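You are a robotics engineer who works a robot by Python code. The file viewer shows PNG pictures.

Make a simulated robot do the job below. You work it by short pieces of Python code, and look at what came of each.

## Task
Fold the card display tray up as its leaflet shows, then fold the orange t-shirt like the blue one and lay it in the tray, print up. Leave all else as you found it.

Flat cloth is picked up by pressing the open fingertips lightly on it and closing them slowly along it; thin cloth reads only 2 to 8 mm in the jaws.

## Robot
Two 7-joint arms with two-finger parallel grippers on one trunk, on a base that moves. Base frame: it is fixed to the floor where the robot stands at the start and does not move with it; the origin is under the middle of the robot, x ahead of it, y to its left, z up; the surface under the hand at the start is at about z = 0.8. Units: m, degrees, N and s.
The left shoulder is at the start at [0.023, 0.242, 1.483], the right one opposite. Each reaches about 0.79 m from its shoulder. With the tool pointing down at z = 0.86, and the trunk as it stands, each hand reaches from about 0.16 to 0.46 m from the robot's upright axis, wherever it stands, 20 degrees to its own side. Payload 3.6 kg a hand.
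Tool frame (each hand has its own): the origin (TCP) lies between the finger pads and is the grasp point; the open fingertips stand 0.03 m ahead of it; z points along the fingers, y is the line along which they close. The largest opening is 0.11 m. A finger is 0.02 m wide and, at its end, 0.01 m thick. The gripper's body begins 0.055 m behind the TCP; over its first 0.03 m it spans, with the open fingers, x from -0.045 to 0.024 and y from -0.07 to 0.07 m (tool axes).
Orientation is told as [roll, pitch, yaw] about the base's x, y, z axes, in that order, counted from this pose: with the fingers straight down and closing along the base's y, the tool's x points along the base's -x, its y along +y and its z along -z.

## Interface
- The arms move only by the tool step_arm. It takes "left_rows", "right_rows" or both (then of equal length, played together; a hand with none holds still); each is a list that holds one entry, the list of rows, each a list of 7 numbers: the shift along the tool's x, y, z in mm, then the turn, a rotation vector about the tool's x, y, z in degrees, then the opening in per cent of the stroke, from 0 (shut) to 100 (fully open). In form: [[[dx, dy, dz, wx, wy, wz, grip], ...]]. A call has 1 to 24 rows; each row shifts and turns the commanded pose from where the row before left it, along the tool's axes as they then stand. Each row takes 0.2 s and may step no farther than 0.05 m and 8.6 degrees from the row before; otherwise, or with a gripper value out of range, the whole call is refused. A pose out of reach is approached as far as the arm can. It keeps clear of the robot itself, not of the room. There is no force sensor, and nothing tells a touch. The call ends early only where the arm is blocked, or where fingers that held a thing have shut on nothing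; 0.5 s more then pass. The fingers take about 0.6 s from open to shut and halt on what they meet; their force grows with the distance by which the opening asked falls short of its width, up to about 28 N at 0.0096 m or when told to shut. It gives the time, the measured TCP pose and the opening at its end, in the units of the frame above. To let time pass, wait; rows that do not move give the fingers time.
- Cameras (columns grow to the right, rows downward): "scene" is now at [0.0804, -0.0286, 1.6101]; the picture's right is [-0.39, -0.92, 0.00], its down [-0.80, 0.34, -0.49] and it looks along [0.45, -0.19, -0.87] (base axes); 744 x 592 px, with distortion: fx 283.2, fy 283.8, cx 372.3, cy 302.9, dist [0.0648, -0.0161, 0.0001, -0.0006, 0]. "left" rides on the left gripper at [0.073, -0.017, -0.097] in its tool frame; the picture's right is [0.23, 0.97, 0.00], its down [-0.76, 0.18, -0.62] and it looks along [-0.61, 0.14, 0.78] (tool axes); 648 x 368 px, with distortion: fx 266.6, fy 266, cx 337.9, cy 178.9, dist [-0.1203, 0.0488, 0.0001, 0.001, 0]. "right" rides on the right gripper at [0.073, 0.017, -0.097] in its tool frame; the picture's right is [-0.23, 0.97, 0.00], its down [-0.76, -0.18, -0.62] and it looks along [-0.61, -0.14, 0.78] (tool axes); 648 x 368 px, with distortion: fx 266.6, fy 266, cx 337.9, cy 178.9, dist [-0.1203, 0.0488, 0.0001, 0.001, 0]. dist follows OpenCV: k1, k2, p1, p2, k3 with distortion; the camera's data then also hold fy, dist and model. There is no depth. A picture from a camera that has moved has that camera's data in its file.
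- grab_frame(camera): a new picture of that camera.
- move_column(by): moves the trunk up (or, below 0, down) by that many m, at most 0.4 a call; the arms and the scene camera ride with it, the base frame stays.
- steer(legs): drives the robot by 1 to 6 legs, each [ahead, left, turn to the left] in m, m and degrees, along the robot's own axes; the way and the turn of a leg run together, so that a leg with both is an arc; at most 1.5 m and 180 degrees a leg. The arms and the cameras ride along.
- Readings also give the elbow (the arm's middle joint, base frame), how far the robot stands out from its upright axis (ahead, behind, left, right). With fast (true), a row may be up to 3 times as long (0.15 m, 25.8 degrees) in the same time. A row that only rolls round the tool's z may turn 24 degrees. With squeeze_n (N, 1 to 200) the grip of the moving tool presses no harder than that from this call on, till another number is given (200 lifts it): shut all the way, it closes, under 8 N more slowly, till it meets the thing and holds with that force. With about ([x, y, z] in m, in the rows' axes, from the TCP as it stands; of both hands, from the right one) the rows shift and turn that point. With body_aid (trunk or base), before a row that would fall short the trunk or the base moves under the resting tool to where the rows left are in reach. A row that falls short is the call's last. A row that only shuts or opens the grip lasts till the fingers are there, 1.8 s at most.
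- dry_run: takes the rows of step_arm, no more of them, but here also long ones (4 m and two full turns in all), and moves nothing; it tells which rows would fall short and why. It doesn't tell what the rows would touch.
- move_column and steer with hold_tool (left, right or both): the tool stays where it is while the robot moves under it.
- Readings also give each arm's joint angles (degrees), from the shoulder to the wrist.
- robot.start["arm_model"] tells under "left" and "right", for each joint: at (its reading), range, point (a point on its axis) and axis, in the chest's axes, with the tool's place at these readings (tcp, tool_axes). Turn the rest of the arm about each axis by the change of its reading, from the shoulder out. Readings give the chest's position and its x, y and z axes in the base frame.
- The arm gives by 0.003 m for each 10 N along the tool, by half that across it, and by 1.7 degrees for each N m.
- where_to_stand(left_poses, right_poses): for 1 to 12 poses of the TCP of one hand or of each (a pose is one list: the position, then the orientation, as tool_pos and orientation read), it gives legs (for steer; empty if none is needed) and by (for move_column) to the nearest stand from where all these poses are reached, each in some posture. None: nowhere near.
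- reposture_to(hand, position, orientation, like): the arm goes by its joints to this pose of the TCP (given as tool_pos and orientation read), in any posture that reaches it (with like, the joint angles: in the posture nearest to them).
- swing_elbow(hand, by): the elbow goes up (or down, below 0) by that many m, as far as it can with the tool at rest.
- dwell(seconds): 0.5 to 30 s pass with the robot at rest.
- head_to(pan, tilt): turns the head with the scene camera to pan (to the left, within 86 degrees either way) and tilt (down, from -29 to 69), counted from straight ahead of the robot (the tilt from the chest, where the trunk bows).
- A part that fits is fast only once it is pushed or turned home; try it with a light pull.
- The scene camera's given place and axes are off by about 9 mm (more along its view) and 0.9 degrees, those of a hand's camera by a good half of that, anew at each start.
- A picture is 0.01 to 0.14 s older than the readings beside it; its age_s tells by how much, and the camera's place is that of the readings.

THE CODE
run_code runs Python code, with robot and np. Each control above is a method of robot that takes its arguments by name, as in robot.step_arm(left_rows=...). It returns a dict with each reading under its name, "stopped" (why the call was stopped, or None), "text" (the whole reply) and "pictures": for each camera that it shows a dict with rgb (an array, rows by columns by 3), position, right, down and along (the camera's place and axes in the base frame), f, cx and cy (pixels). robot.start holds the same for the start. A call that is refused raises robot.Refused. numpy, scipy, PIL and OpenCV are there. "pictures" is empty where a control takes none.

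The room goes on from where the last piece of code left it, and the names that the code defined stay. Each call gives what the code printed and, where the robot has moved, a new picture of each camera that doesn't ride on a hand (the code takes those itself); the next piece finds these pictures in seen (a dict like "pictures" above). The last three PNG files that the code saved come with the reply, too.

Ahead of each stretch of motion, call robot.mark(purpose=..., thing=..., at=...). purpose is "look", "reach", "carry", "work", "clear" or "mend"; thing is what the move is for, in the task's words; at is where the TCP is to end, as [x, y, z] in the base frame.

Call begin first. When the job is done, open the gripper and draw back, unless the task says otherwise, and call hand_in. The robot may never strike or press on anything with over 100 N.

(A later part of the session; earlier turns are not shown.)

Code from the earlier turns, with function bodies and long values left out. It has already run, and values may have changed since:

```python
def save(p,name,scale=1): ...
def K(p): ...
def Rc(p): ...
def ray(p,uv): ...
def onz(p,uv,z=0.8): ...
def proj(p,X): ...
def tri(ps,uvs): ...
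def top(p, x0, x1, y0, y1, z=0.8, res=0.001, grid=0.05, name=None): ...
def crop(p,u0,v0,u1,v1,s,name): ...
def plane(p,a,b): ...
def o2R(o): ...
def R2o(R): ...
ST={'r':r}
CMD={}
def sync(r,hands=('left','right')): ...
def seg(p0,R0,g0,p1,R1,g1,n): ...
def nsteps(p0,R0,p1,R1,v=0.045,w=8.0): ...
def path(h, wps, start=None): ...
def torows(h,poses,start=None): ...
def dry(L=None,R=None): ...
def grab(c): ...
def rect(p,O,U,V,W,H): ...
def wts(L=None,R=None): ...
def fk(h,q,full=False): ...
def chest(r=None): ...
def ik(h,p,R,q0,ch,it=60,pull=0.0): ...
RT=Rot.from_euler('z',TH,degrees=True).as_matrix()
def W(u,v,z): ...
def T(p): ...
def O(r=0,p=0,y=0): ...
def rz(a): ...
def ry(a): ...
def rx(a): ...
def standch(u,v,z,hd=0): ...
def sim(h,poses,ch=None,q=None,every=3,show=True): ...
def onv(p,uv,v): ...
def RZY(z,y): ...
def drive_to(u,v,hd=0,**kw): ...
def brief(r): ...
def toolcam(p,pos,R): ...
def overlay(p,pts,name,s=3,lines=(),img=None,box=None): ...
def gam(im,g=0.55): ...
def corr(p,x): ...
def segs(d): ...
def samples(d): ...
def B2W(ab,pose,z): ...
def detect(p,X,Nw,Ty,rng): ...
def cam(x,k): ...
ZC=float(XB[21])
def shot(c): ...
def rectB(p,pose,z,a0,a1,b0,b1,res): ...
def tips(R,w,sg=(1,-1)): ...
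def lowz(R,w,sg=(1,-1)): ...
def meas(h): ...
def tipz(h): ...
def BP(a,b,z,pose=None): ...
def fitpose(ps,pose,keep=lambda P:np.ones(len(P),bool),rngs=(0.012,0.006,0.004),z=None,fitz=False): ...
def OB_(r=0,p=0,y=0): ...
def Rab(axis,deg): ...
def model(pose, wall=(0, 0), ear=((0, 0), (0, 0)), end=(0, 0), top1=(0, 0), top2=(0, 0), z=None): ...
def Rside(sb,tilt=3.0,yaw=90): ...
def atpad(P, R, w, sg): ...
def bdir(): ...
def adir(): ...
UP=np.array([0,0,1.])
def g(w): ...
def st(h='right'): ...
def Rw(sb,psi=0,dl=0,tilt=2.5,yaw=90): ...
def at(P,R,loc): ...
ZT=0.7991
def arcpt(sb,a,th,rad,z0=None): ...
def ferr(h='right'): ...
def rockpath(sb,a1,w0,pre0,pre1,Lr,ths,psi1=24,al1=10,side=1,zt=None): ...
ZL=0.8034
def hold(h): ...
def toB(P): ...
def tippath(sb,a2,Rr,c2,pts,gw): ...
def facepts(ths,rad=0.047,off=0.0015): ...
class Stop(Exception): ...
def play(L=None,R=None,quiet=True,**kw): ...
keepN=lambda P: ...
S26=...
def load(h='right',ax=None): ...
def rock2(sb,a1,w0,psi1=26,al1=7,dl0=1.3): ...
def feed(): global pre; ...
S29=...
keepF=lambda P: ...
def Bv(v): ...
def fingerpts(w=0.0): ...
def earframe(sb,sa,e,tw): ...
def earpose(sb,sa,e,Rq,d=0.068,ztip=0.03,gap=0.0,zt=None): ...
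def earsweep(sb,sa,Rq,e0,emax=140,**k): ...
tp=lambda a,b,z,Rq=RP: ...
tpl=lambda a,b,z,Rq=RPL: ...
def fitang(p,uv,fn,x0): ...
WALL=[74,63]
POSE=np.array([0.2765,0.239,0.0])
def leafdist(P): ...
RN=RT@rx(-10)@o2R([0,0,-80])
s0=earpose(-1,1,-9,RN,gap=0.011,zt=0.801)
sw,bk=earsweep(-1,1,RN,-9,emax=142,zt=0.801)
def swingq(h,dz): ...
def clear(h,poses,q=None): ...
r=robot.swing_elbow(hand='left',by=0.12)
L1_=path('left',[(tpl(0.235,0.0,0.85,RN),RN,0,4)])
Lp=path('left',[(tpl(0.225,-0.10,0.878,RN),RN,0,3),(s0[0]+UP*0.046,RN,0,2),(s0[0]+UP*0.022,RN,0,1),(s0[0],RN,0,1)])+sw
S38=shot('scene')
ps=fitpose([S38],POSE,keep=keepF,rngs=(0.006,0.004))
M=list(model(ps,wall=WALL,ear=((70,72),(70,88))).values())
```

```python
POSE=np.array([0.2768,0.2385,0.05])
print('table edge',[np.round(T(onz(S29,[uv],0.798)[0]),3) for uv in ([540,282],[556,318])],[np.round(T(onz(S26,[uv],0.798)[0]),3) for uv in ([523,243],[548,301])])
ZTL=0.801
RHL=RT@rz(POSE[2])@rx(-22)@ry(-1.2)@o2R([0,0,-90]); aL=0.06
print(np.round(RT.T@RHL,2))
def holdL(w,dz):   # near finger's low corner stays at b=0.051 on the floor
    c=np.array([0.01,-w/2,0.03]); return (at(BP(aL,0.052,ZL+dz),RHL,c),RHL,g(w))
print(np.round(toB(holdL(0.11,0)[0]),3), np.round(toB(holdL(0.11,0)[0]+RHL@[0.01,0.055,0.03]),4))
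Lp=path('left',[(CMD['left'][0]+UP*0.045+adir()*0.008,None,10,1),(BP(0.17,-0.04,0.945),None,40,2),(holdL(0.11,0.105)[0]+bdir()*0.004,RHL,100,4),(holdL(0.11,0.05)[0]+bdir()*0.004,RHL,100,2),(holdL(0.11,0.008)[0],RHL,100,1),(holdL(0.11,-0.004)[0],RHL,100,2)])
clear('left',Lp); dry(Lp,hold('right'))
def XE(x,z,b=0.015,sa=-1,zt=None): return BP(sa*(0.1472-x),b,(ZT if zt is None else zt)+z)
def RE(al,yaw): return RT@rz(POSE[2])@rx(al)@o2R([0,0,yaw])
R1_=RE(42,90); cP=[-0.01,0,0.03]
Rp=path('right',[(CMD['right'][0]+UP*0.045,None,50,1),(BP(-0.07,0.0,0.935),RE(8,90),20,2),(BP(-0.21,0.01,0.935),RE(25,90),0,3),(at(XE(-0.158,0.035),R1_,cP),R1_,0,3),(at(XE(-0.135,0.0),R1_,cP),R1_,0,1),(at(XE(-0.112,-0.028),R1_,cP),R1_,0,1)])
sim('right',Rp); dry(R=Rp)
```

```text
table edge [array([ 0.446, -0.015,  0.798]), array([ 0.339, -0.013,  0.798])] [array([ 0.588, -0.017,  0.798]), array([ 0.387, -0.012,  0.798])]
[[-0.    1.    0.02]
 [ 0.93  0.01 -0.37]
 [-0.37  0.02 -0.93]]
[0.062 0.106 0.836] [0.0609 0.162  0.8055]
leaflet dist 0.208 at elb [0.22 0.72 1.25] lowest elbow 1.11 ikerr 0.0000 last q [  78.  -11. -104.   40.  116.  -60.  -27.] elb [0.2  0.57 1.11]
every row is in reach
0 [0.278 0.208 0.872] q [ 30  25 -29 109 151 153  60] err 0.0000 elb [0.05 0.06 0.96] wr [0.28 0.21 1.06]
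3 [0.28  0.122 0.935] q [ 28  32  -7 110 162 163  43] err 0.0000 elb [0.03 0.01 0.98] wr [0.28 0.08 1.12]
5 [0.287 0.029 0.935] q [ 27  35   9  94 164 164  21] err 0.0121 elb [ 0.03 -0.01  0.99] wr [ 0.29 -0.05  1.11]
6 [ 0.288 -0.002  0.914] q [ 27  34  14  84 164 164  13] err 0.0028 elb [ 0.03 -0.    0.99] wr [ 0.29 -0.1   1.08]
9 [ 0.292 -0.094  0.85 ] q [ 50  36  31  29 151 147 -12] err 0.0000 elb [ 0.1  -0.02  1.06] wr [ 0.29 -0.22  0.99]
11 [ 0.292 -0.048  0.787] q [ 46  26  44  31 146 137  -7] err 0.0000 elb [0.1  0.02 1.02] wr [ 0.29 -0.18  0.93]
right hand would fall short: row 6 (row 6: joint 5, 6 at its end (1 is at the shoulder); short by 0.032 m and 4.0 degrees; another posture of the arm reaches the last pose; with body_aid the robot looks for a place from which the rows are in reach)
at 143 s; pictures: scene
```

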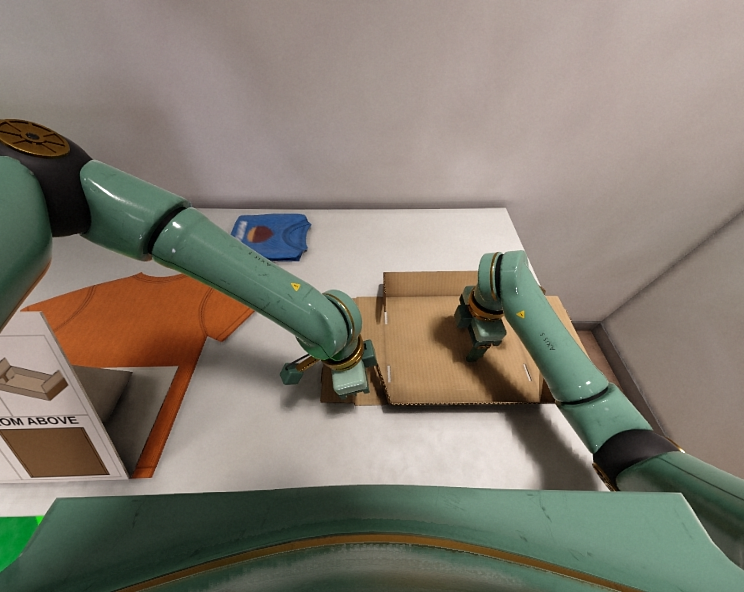

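```python
def RE(al,yaw,pit=0): return RT@rz(POSE[2])@rx(al)@ry(-pit)@o2R([0,0,yaw])
def pegpose(x,z,Rq,nrm,b=0.015,sa=-1,zt=None,gw=0):
    # put the tip corner that leads along nrm (cross-section direction) at (x,z)
    t=tips(Rq,0.0); n=Bv([-sa*nrm[0],0,nrm[1]]); c=t[np.argmax(t@n)]; m=Rq@[0,0,0.03]; c=c-bdir()*((c-m)@bdir())
    return (XE(x,z,b,sa,zt)-c,Rq,gw)
def endpaths(pit,al=42):
    Rq=RE(al,90,pit); nn_=(0.7,0.7)
    ap=[(CMD['right'][0]+UP*0.045,None,50,1),(BP(-0.06,0.0,0.925),RE(0,90,pit*0.6),20,2),(BP(-0.21,0.01,0.925),RE(10,90,pit),0,3),pegpose(-0.145,0.045,RE(32,90,pit),nn_)+(2,),pegpose(-0.141,0.008,Rq,nn_)+(1,),pegpose(-0.121,-0.017,Rq,nn_)+(1,)]
    s1=[pegpose(x_,z_,Rq,nn_) for x_,z_ in ((-0.117,-0.004),(-0.110,0.014),(-0.099,0.033),(-0.083,0.048),(-0.064,0.055),(-0.046,0.054))]
    for t in np.arange(1,12)/11:
        th=np.radians(53+37*t); s1.append(pegpose(-0.056*np.cos(th)-0.0015,0.056*np.sin(th)-0.002*t+0.006*(1-t),RE(al,90+90*t,pit),(np.sin(th),np.cos(th)+0.05)))
    return ap,s1
def jawpose(x,z,al,w,pit,b=0.015):
    Rq=RE(al,180,pit); return (at(XE(x,z,b),Rq,[0,w/2,0.03]),Rq,g(w))
def rollpath(pit,al=42):
    o=[]
    for w,px,pz in ((0.0,0.0,0.067),(0.004,0.007,0.077),(0.015,0.016,0.082),(0.03,0.025,0.08)):
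        o.append(jawpose(px-(w+0.008)*np.cos(np.radians(al)),pz-(w+0.008)*np.sin(np.radians(al)),al,w,pit))
    for a_,w,oz in ((35,0.038,0.054),(28,0.04,0.054),(21,0.04,0.053),(14,0.04,0.052),(7,0.04,0.049),(0,0.04,0.045),(0,0.04,0.034),(0,0.038,0.024)): o.append(jawpose(-0.003,oz,a_,w,pit))
    return o
for pit in (0,10,18):
    ap,s1=endpaths(pit); full=path('right',ap)+s1+rollpath(pit)
    print('pit',pit); sim('right',full,every=6); d=dry(R=full)
```

```text
pit 0
0 [0.278 0.208 0.872] q [ 30  25 -29 109 151 153  60] err 0.0000 elb [0.05 0.06 0.96] wr [0.28 0.21 1.06]
6 [0.287 0.029 0.925] q [ 26  37   1 100 159 161  30] err 0.0000 elb [ 0.02 -0.01  0.99] wr [ 0.29 -0.    1.11]
12 [ 0.292 -0.055  0.795] q [ 47  27  43  31 145 139  -8] err 0.0000 elb [0.1  0.01 1.03] wr [ 0.29 -0.18  0.94]
18 [0.292 0.02  0.866] q [ 29  25  22  72 161 164   3] err 0.0000 elb [0.04 0.03 0.97] wr [ 0.29 -0.11  1.01]
24 [0.292 0.045 0.865] q [ 27  22  21  77 161 163 -43] err 0.0000 elb [0.04 0.05 0.96] wr [ 0.29 -0.08  1.01]
30 [0.292 0.065 0.883] q [ 26  22  19  83 164 164 -78] err 0.0027 elb [0.03 0.05 0.96] wr [ 0.29 -0.06  1.02]
31 [0.292 0.071 0.892] q [ 26  23  18  85 164 164 -76] err 0.0097 elb [0.03 0.05 0.96] wr [ 0.29 -0.06  1.03]
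32 [0.292 0.076 0.893] q [ 26  22  18  86 164 164 -76] err 0.0101 elb [0.03 0.05 0.96] wr [ 0.29 -0.05  1.03]
33 [0.292 0.079 0.886] q [ 26  21  18  85 164 164 -76] err 0.0031 elb [0.03 0.06 0.96] wr [ 0.29 -0.05  1.03]
36 [0.292 0.096 0.887] q [ 24  23   6  99 156 159 -62] err 0.0000 elb [0.03 0.05 0.95] wr [0.29 0.03 1.06]
41 [0.292 0.107 0.853] q [ 23  24  -9 102 146 150 -48] err 0.0000 elb [0.02 0.06 0.95] wr [0.29 0.11 1.04]
right hand would fall short: row 19 (row 19: joint 5, 6 at its end (1 is at the shoulder); short by 0.015 m and 0.0 degrees; another posture of the arm reaches the last pose; with body_aid the robot looks for a place from which the rows are in reach)
pit 10
0 [0.278 0.208 0.872] q [ 30  25 -29 109 151 153  60] err 0.0000 elb [0.05 0.06 0.96] wr [0.28 0.21 1.06]
6 [0.287 0.029 0.925] q [ 21  28  12 108 155 155  28] err 0.0000 elb [0.01 0.02 0.96] wr [ 0.25 -0.    1.11]
12 [ 0.287 -0.054  0.794] q [ 39  21  52  49 145 143 -11] err 0.0000 elb [0.08 0.04 0.99] wr [ 0.25 -0.18  0.93]
18 [0.287 0.021 0.865] q [ 25  17  34  82 157 161   3] err 0.0000 elb [0.03 0.07 0.95] wr [ 0.25 -0.1   1.  ]
24 [0.287 0.045 0.865] q [ 24  14  33  86 158 160 -42] err 0.0000 elb [0.02 0.08 0.94] wr [ 0.25 -0.08  1.  ]
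30 [0.287 0.066 0.883] q [ 23  14  30  92 159 162 -79] err 0.0000 elb [0.02 0.09 0.94] wr [ 0.25 -0.06  1.02]
36 [0.287 0.096 0.887] q [ 19  13  17 107 150 154 -65] err 0.0000 elb [0.   0.1  0.93] wr [0.25 0.03 1.06]
41 [0.287 0.107 0.853] q [ 16  12   4 110 138 141 -55] err 0.0000 elb [-0.01  0.11  0.92] wr [0.25 0.11 1.04]
every row is in reach
pit 18
0 [0.278 0.208 0.872] q [ 30  25 -29 109 151 153  60] err 0.0000 elb [0.05 0.06 0.96] wr [0.28 0.21 1.06]
6 [0.287 0.029 0.925] q [ 18  20  20 113 152 149  25] err 0.0000 elb [-0.    0.06  0.94] wr [ 0.23 -0.    1.1 ]
12 [ 0.283 -0.052  0.792] q [ 36  16  60  58 145 143 -12] err 0.0000 elb [0.07 0.07 0.97] wr [ 0.22 -0.17  0.93]
18 [0.283 0.023 0.863] q [ 24  10  43  88 153 159   1] err 0.0000 elb [0.03 0.1  0.94] wr [ 0.22 -0.1   1.  ]
24 [0.283 0.046 0.864] q [ 23   7  41  92 155 157 -44] err 0.0000 elb [0.02 0.12 0.93] wr [ 0.22 -0.08  1.  ]
30 [0.283 0.066 0.882] q [ 21   7  38  98 156 159 -81] err 0.0000 elb [0.01 0.12 0.93] wr [ 0.22 -0.05  1.02]
36 [0.283 0.097 0.886] q [ 17   3  25 113 146 149 -71] err 0.0000 elb [-0.    0.15  0.92] wr [0.22 0.03 1.05]
41 [0.283 0.107 0.852] q [ 12  -3  15 116 134 129 -63] err 0.0000 elb [-0.03  0.19  0.91] wr [0.22 0.11 1.03]
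every row is in reach
at 143 s; pictures: scene
```

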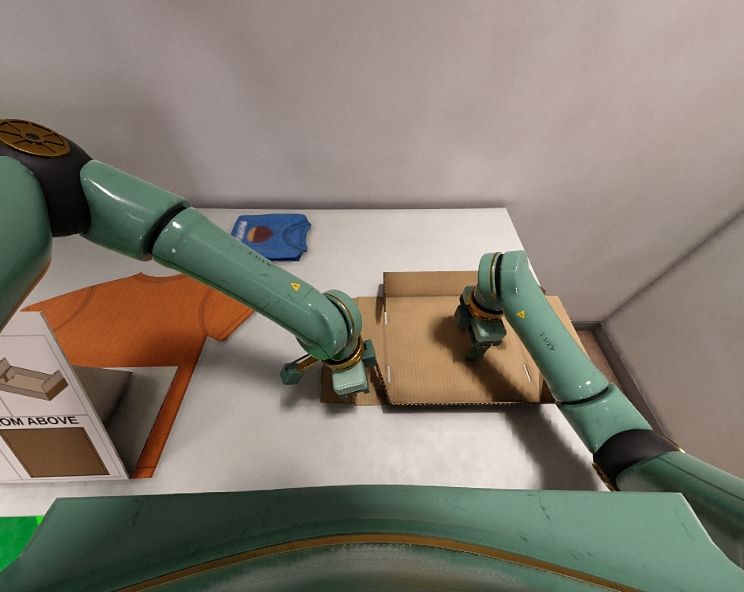

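```python
p=shot('scene'); save(p,'s.png',2)
pl=shot('left'); save(pl,'l.png',2)
pr=shot('right'); save(pr,'r.png',2)
print(st('left'),st('right'))
```

```text
w 0.0 err [-1.7  0.3 -0.8] tip [np.float64(0.8282), np.float64(0.8284)] rot [-0.2  0.  -0.1] t 142.7
w 0.0746 err [1.2 0.1 3.8] tip [np.float64(0.801), np.float64(0.8009)] rot [0.1 0.1 0. ] t 142.7
None None
at 143 s; pictures: s.png, l.png, r.png
```

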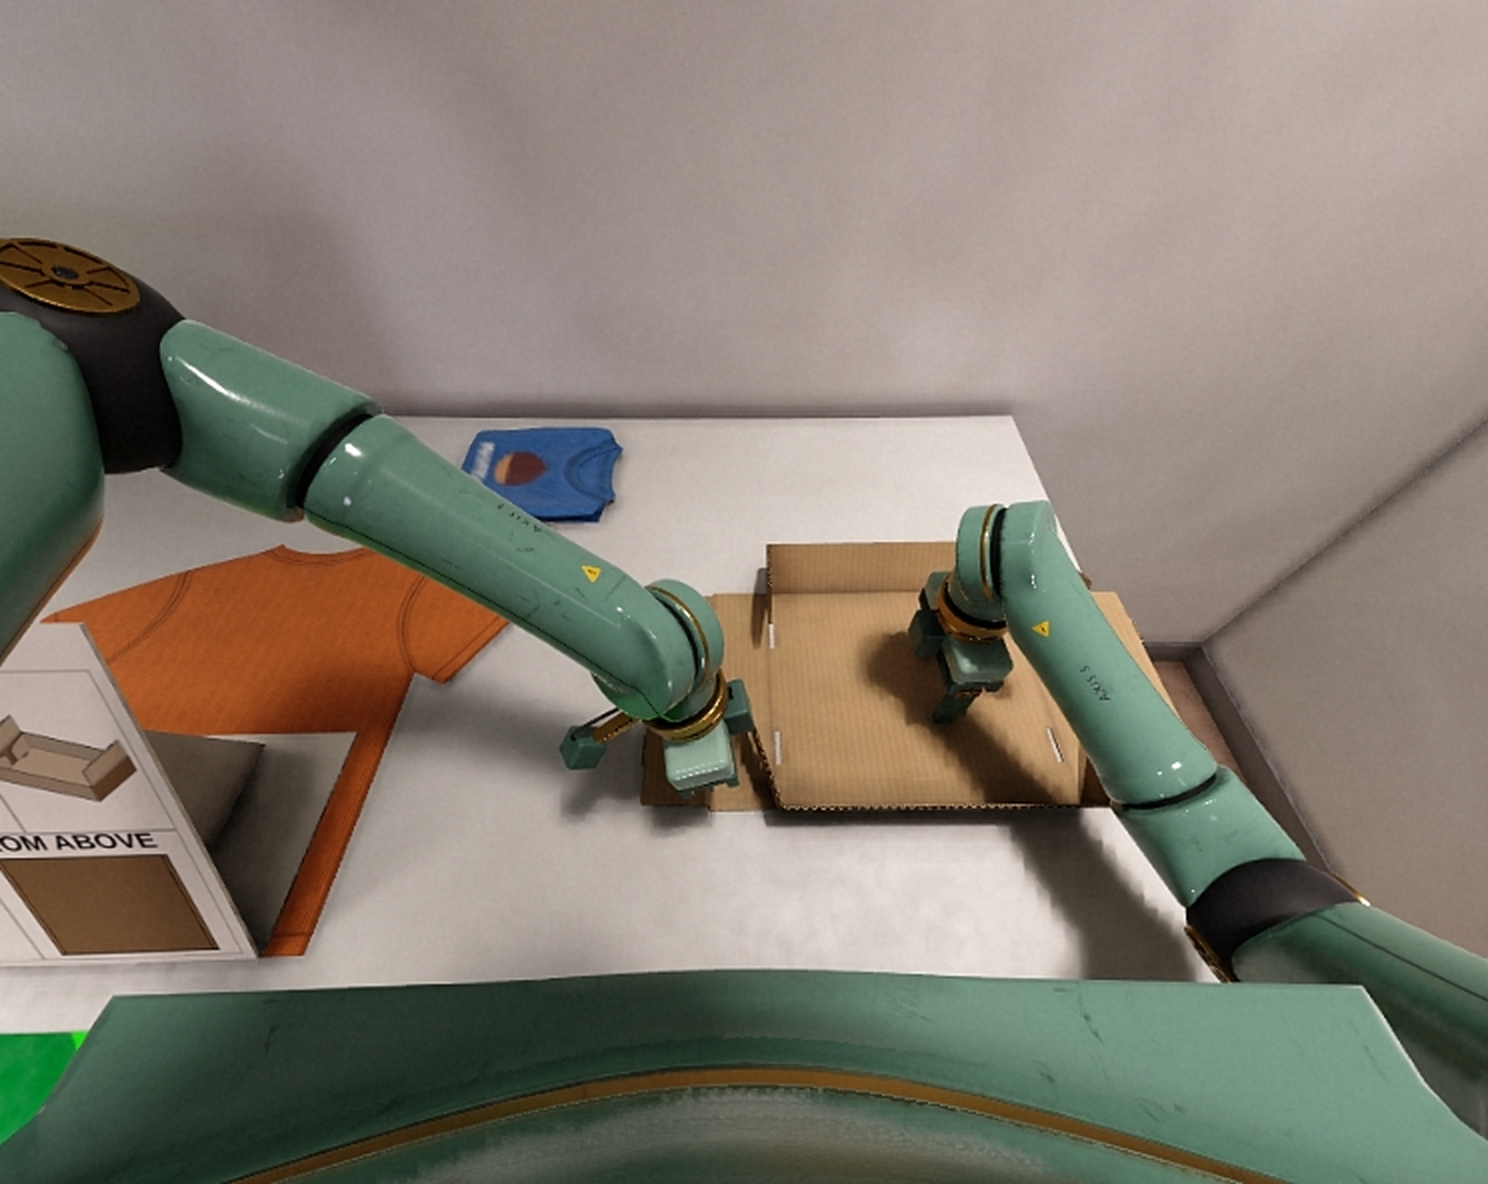

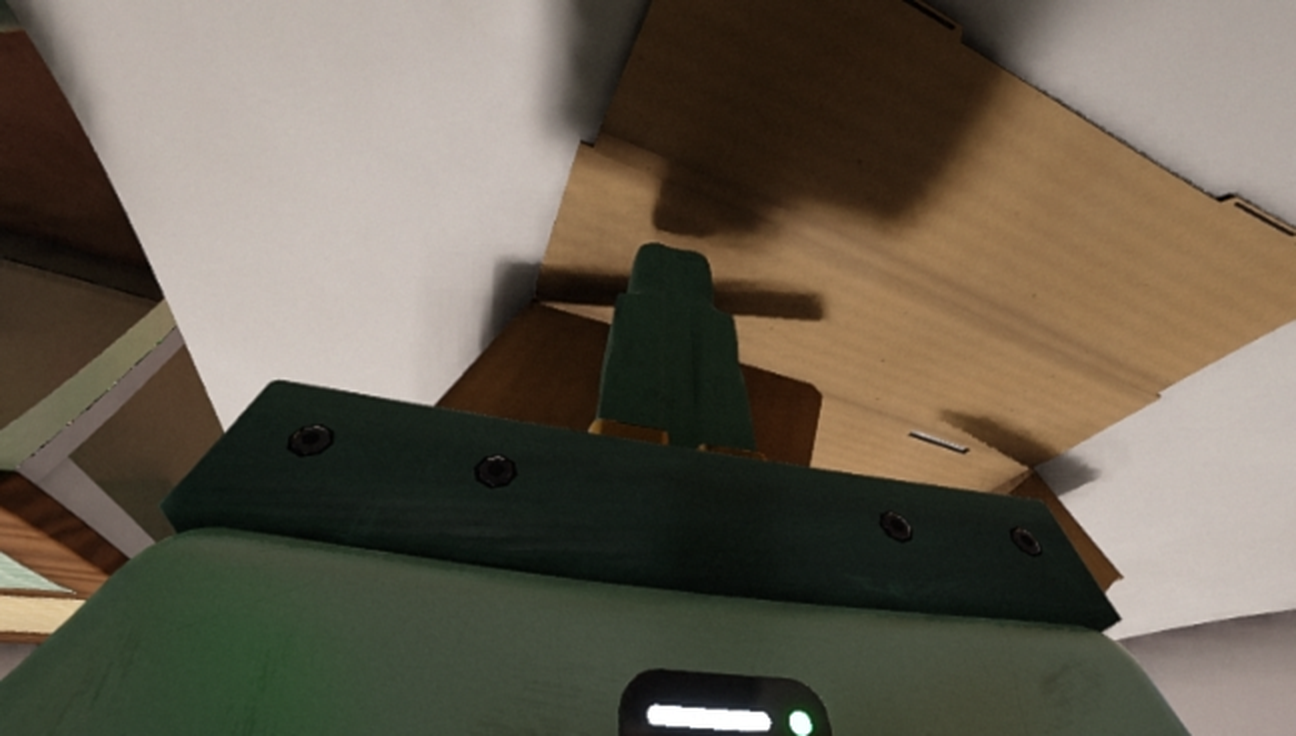

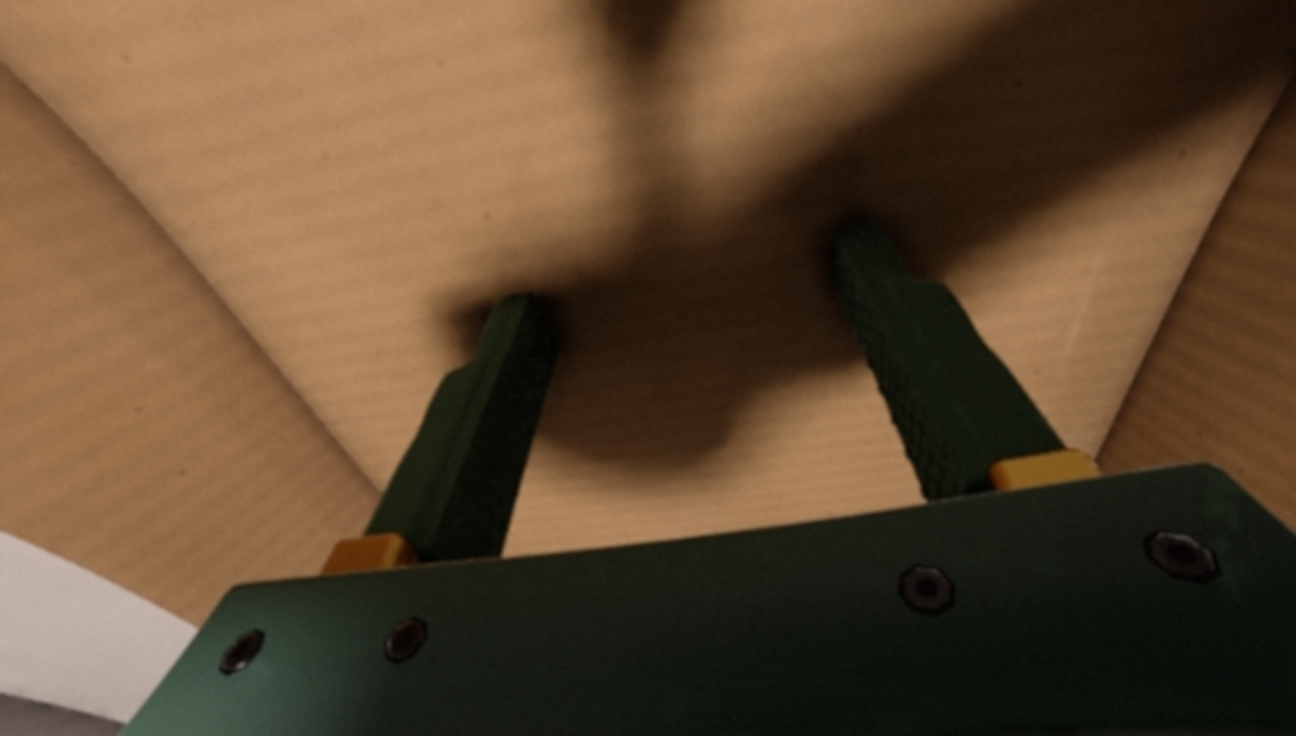

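```python
print(RHL,aL,POSE)
Lp=path('left',[(CMD['left'][0]+UP*0.045+adir()*0.008,None,10,1),(BP(0.17,-0.04,0.945),None,40,2),(holdL(0.11,0.105)[0]+bdir()*0.004,RHL,100,4),(holdL(0.11,0.05)[0]+bdir()*0.004,RHL,100,2),(holdL(0.11,0.008)[0],RHL,100,1),(holdL(0.11,-0.004)[0],RHL,100,2)])
print(len(Lp)); dry(Lp,None)
```

```text
[[-0.11540417  0.99102962  0.06739565]
 [ 0.91997379  0.13222427 -0.36900537]
 [-0.37460659  0.01941747 -0.92698051]] 0.06 [0.2768 0.2385 0.05  ]
12
every row is in reach
at 143 s; pictures: scene
```

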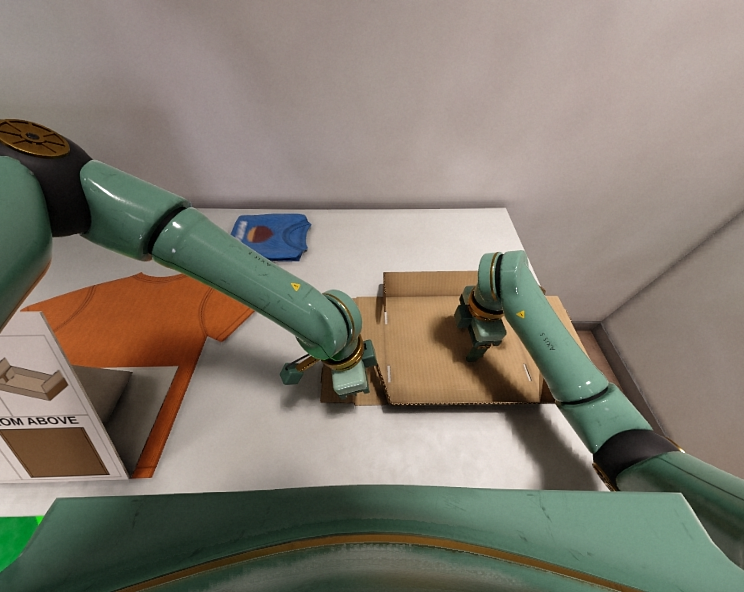

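```python
robot.mark(purpose='reach',thing='card display tray (hold its floor down)',at=[float(x) for x in Lp[-1][0]])
r=play(Lp,hold('right'),quiet=False)
st('left');st('right')
p=shot('scene'); M=model(POSE,wall=(74,63),ear=((70,72),(70,88)))
overlay(p,[],'s.png',4,lines=list(M.values()),box=(300,220,620,440))
pl=shot('left'); overlay(pl,[],'l.png',2,lines=list(M.values()))
```

```text
stopped: None t 145.5 chest [-0.104  0.42   1.222]
  left [0.3869 0.3031 0.8368] [  1.8 -22.3 -89.5] w 0.11 err mm [3.8 2.1 4.8] deg 0.9 elb [0.2  0.58 1.12] q [  78  -10 -104   41  116  -59  -26]
  right [0.2781 0.2084 0.8311] [ 0.1  0.  92.5] w 0.0747 err mm [0.4 0.3 3.9] deg 0.1 elb [0.03 0.08 0.94] q [ 25  20 -25 104 150 143  61]
w 0.11 err [3.8 2.1 4.8] tip [np.float64(0.8069), np.float64(0.8035)] rot [-0.3 -0.6  0.7] t 145.5
w 0.0747 err [0.4 0.3 3.9] tip [np.float64(0.8012), np.float64(0.801)] rot [-0.   0.1  0. ] t 145.5
at 146 s; pictures: scene, s.png, l.png
```

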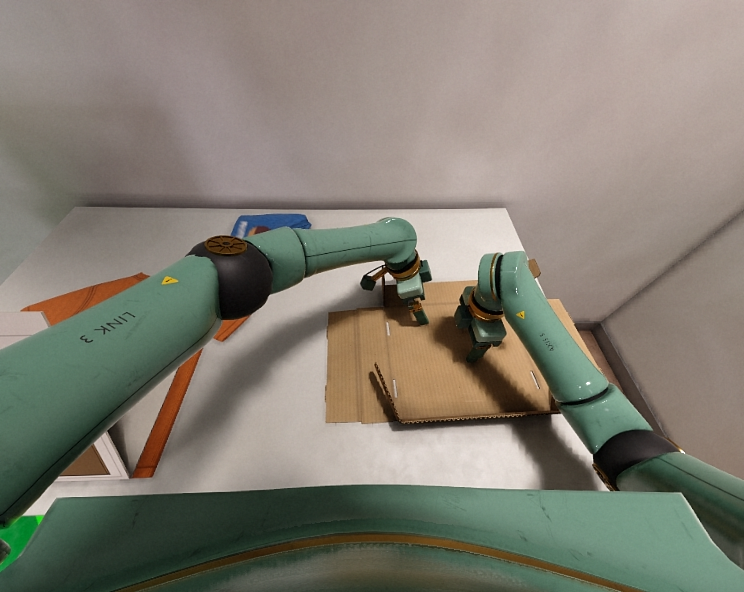

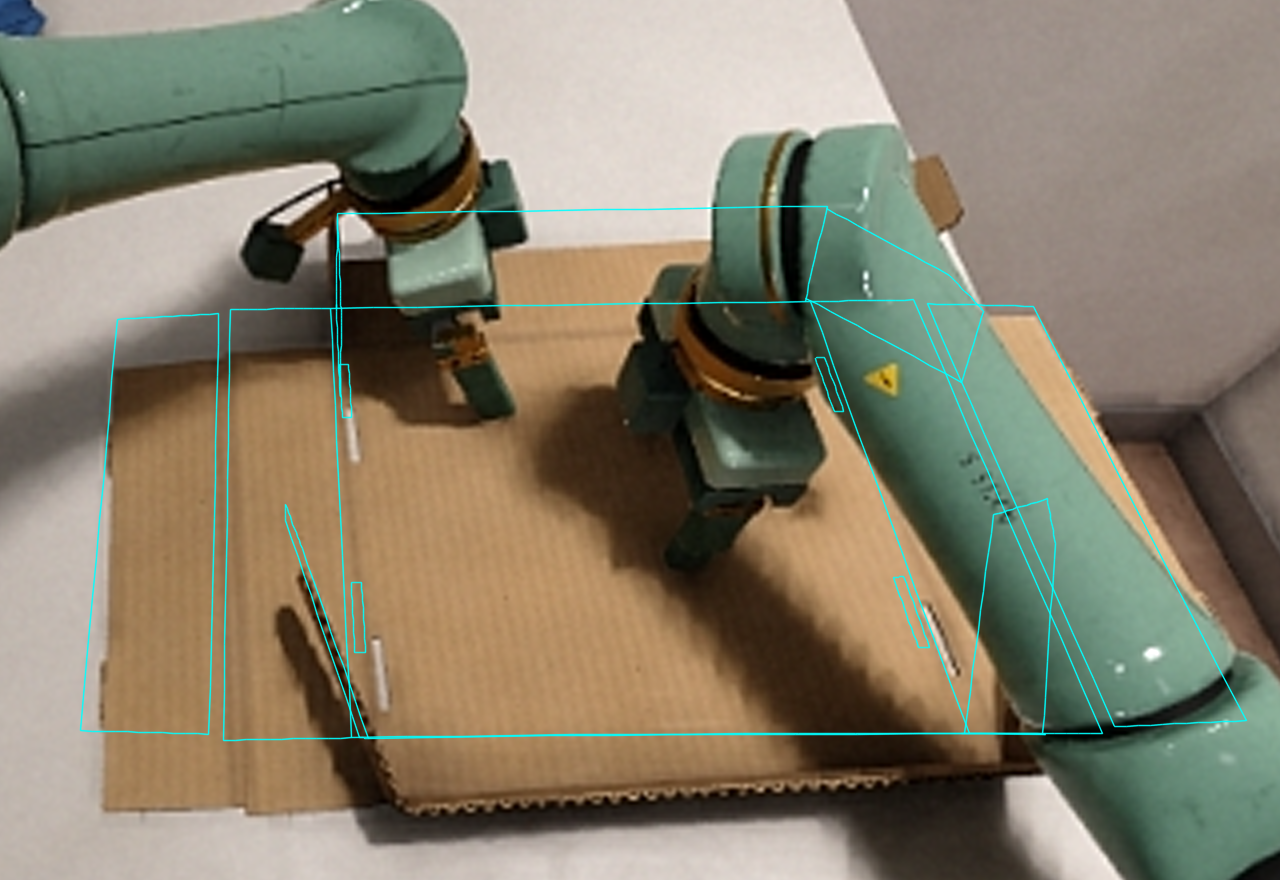

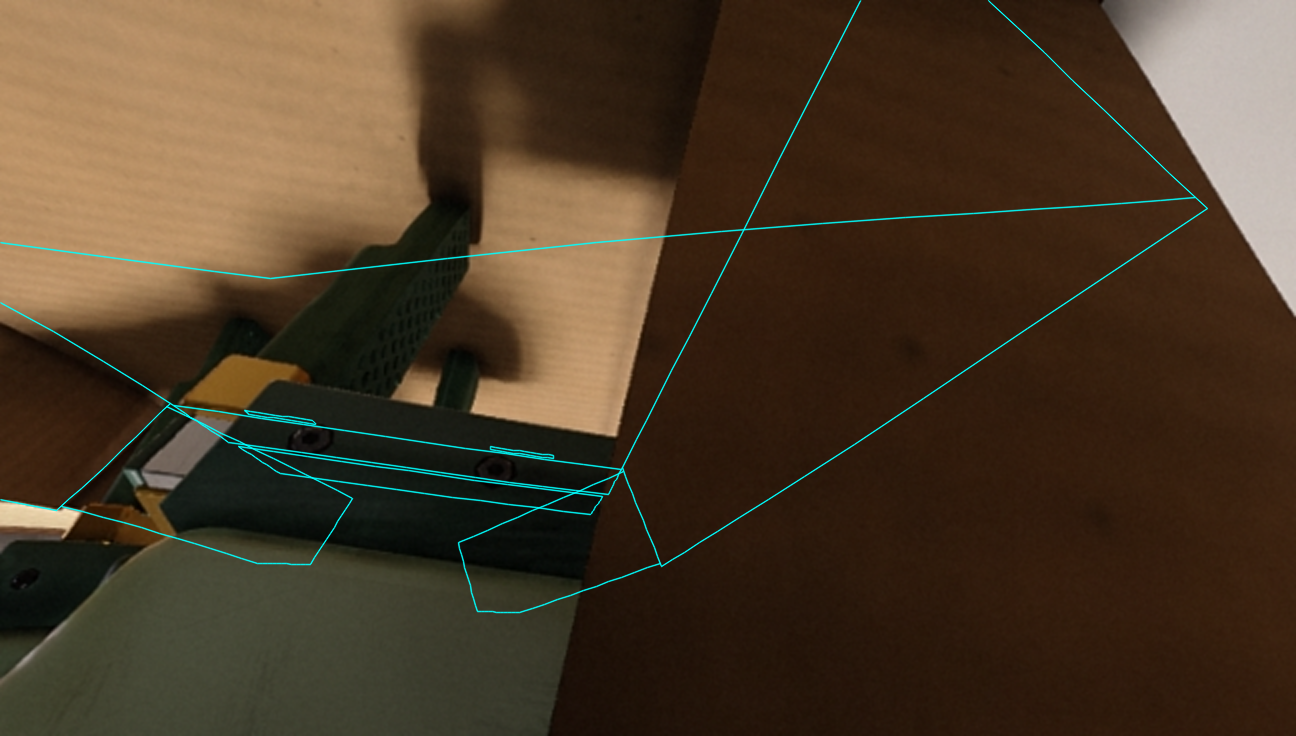

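```python
p=shot('scene')
def px(x,y,box=(300,220),s=4): return [x/s+box[0]-0.5+0.5/s,y/s+box[1]-0.5+0.5/s]
pts=[px(105,808),px(116,368),px(380,675),px(351,438),px(940,640),px(1035,316)]
for q in pts: print(np.round(T(onz(p,q,ZC)),4))
print(ZC)
save(crop(p,(350,220,470,340)) if False else p,'tmp.png',1)
overlay(p,[],'s.png',8,box=(345,215,475,345))
```

```text
[[0.1189 0.5014 0.8007]]
[[0.3629 0.5143 0.8007]]
[[0.1778 0.3698 0.8007]]
[[0.313  0.3774 0.8007]]
[[0.1933 0.0884 0.8007]]
[[ 0.392  -0.0372  0.8007]]
0.8006728593960806
at 146 s; pictures: tmp.png, s.png
```

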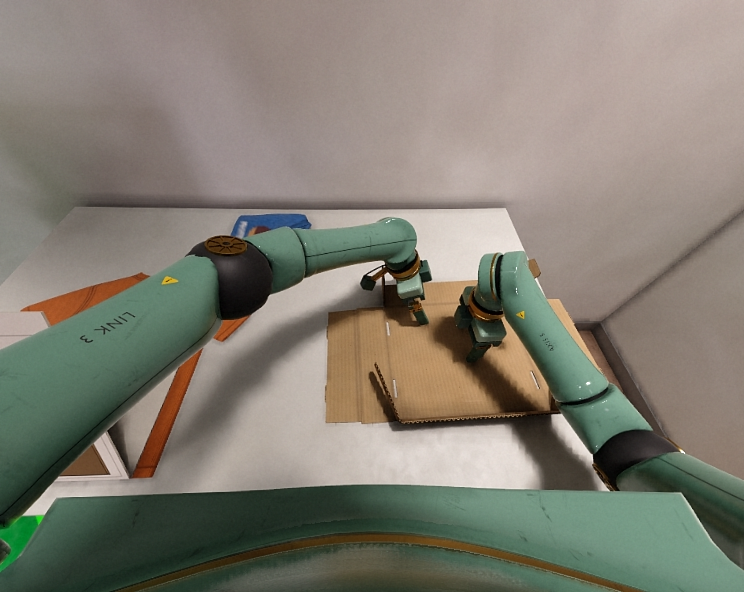

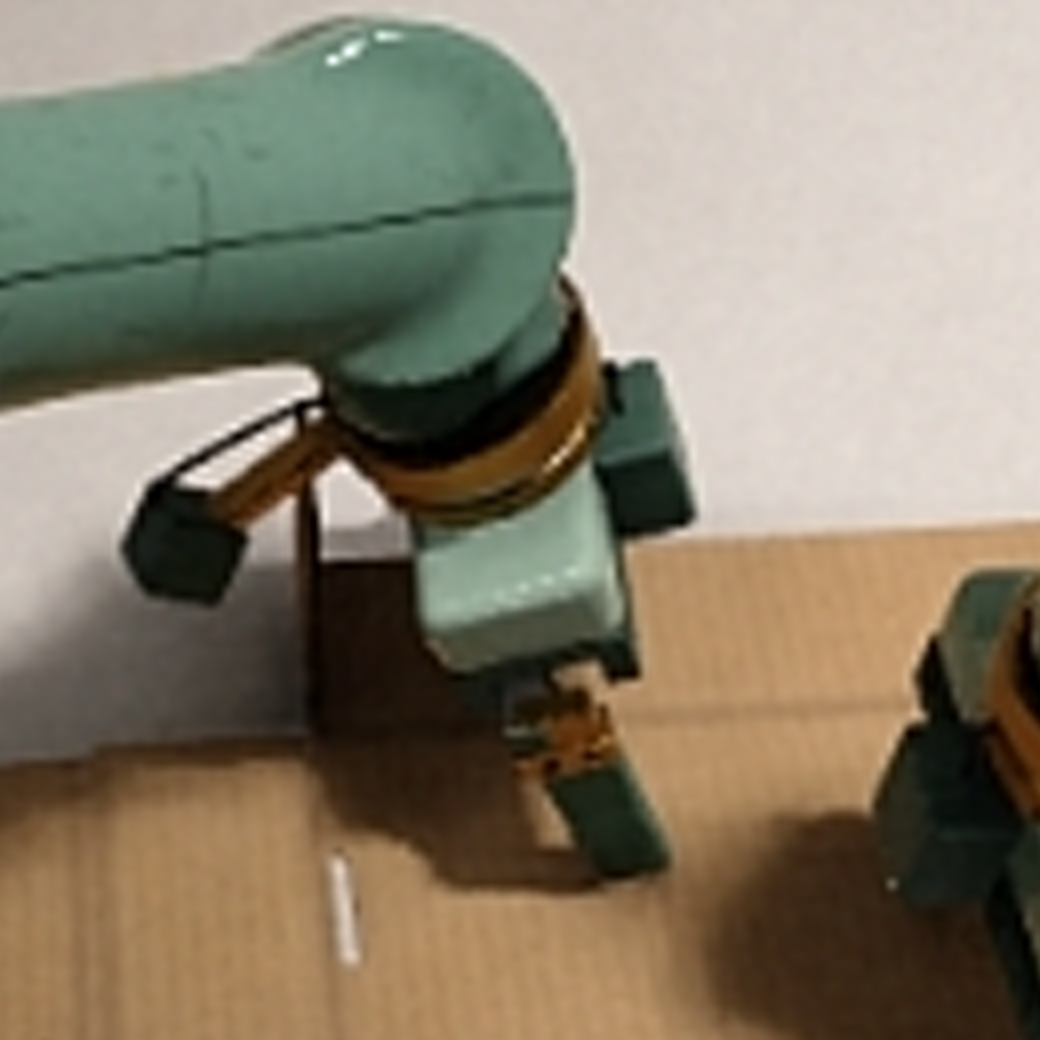

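```python
POSE_old=np.array(POSE)
P2=fitpose([p],[0.2535,0.230,3.0],keep=keepF)
POSE=np.array(P2)
M=model(POSE,wall=(74,4),ear=((70,72),(70,88)))
overlay(p,[],'s.png',4,lines=list(M.values()),box=(300,220,620,440))
pl=shot('left'); overlay(pl,[],'l.png',2,lines=[M['e11'],M['w1']],img=gam(pl['rgb']) if True else None)
pr=shot('right'); overlay(pr,[],'r.png',2,lines=list(M.values()))
pm,Rm,w=meas('left')
for nm,loc in (('near tip',[0.01,-w/2,0.03]),('far tip',[0.01,w/2,0.03]),('cam',[0.073,-0.017,-0.097])):
    print(nm,np.round(toB(pm+Rm@np.array(loc)),4))
```

```text
pose [0.2551 0.2316 3.0807 0.8007] n 33 med 0.18
near tip [0.064  0.0814 0.8037]
far tip [0.0604 0.1913 0.8069]
cam [0.1693 0.1202 0.8983]
at 146 s; pictures: s.png, l.png, r.png
```

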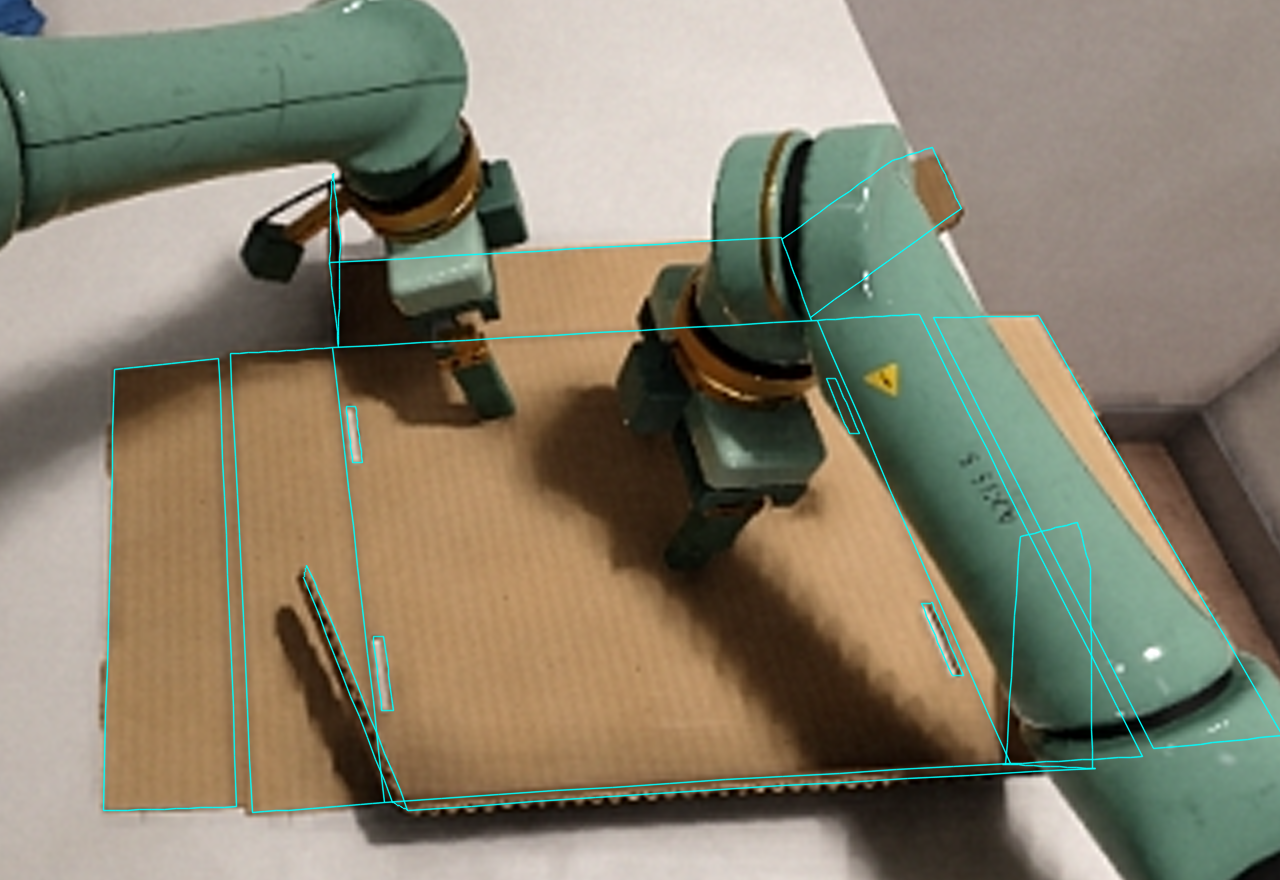

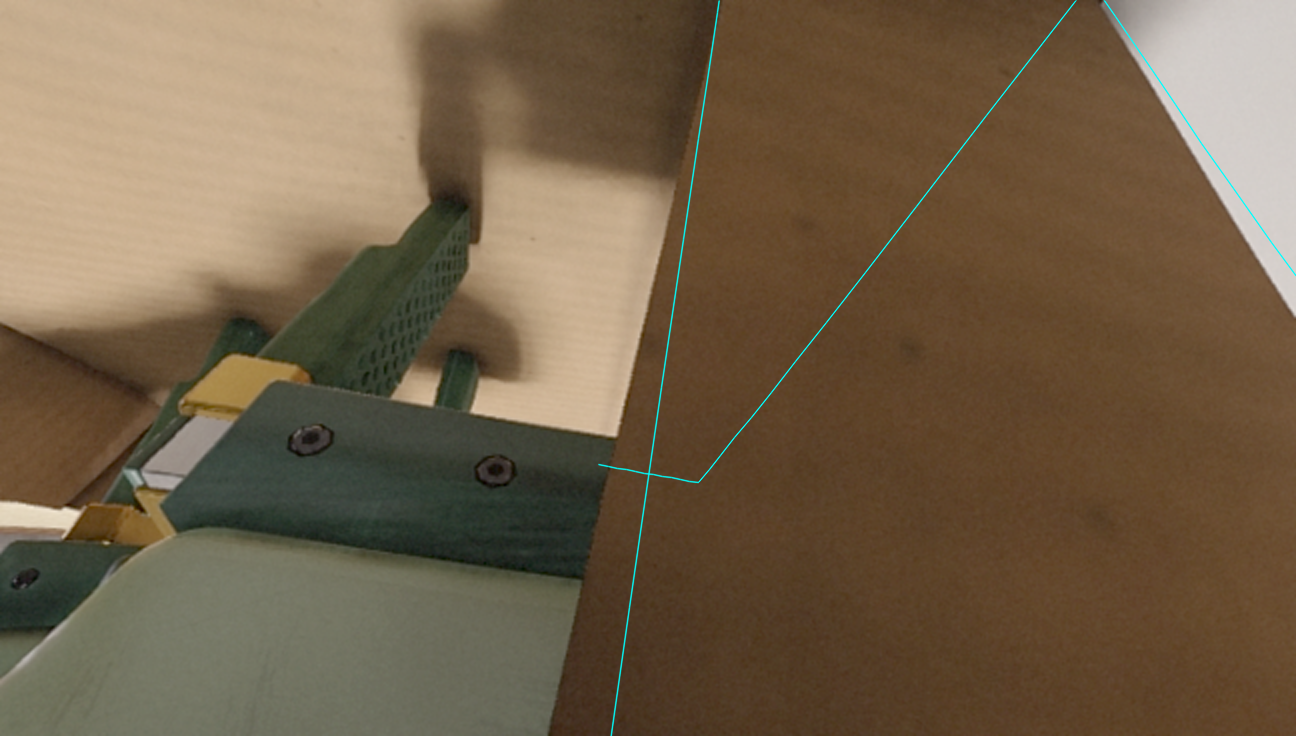

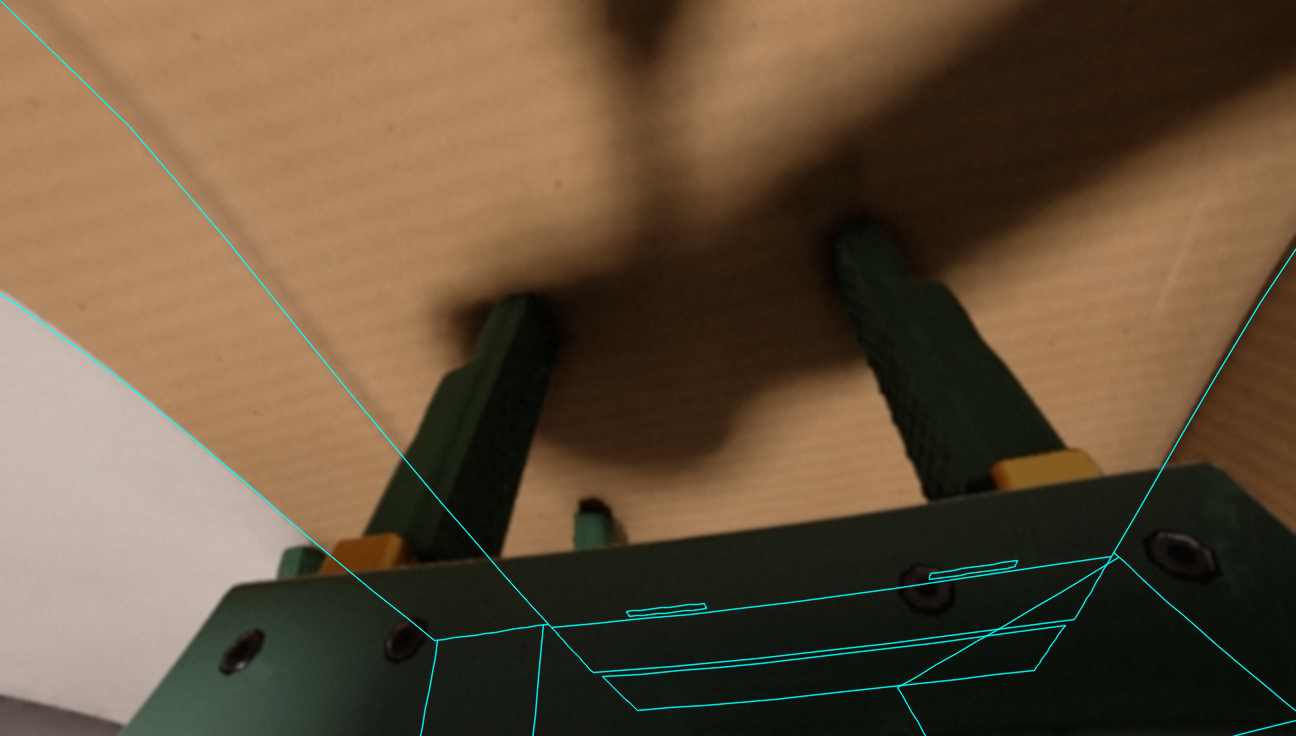

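```python
p0,R0=CMD['left']
Lp=[(p0+UP*0.007+bdir()*0.004,R0,100),(p0+UP*0.010+bdir()*0.009,R0,100)]
robot.mark(purpose='mend',thing='far long wall of the tray',at=[float(x) for x in Lp[-1][0]])
r=play(Lp,hold('right'),quiet=False)
st('left');st('right')
p=shot('scene'); P2=fitpose([p],POSE,keep=keepF)
L_=[model(P2,wall=(74,t),ear=((70,72),(70,88)))['w1'] for t in (20,40,60)]
overlay(p,[],'s.png',4,lines=L_,box=(300,220,620,440))
pr=shot('right'); overlay(pr,[],'r.png',2,lines=L_)
pl=shot('left'); overlay(pl,[],'l.png',2,lines=L_,img=gam(pl['rgb']))
```

```text
stopped: None t 146.5 chest [-0.104  0.419  1.222]
  left [0.3907 0.3014 0.8415] [  1.3 -22.2 -89.7] w 0.1099 err mm [-1.4 -0.  -0.5] deg 0.4 elb [0.2  0.57 1.12] q [  79  -11 -106   39  119  -60  -28]
  right [0.2781 0.2084 0.8311] [ 0.1 -0.1 92.5] w 0.0747 err mm [0.4 0.3 3.9] deg 0.1 elb [0.03 0.08 0.94] q [ 25  20 -25 104 151 143  61]
w 0.1099 err [-1.4 -0.  -0.5] tip [np.float64(0.8111), np.float64(0.8087)] rot [-0.2 -0.1  0.3] t 146.5
w 0.0747 err [0.4 0.3 3.9] tip [np.float64(0.8011), np.float64(0.801)] rot [0.1 0.1 0. ] t 146.5
pose [0.2549 0.2318 3.0409 0.8007] n 34 med 0.21
at 146 s; pictures: scene, s.png, r.png, l.png
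```

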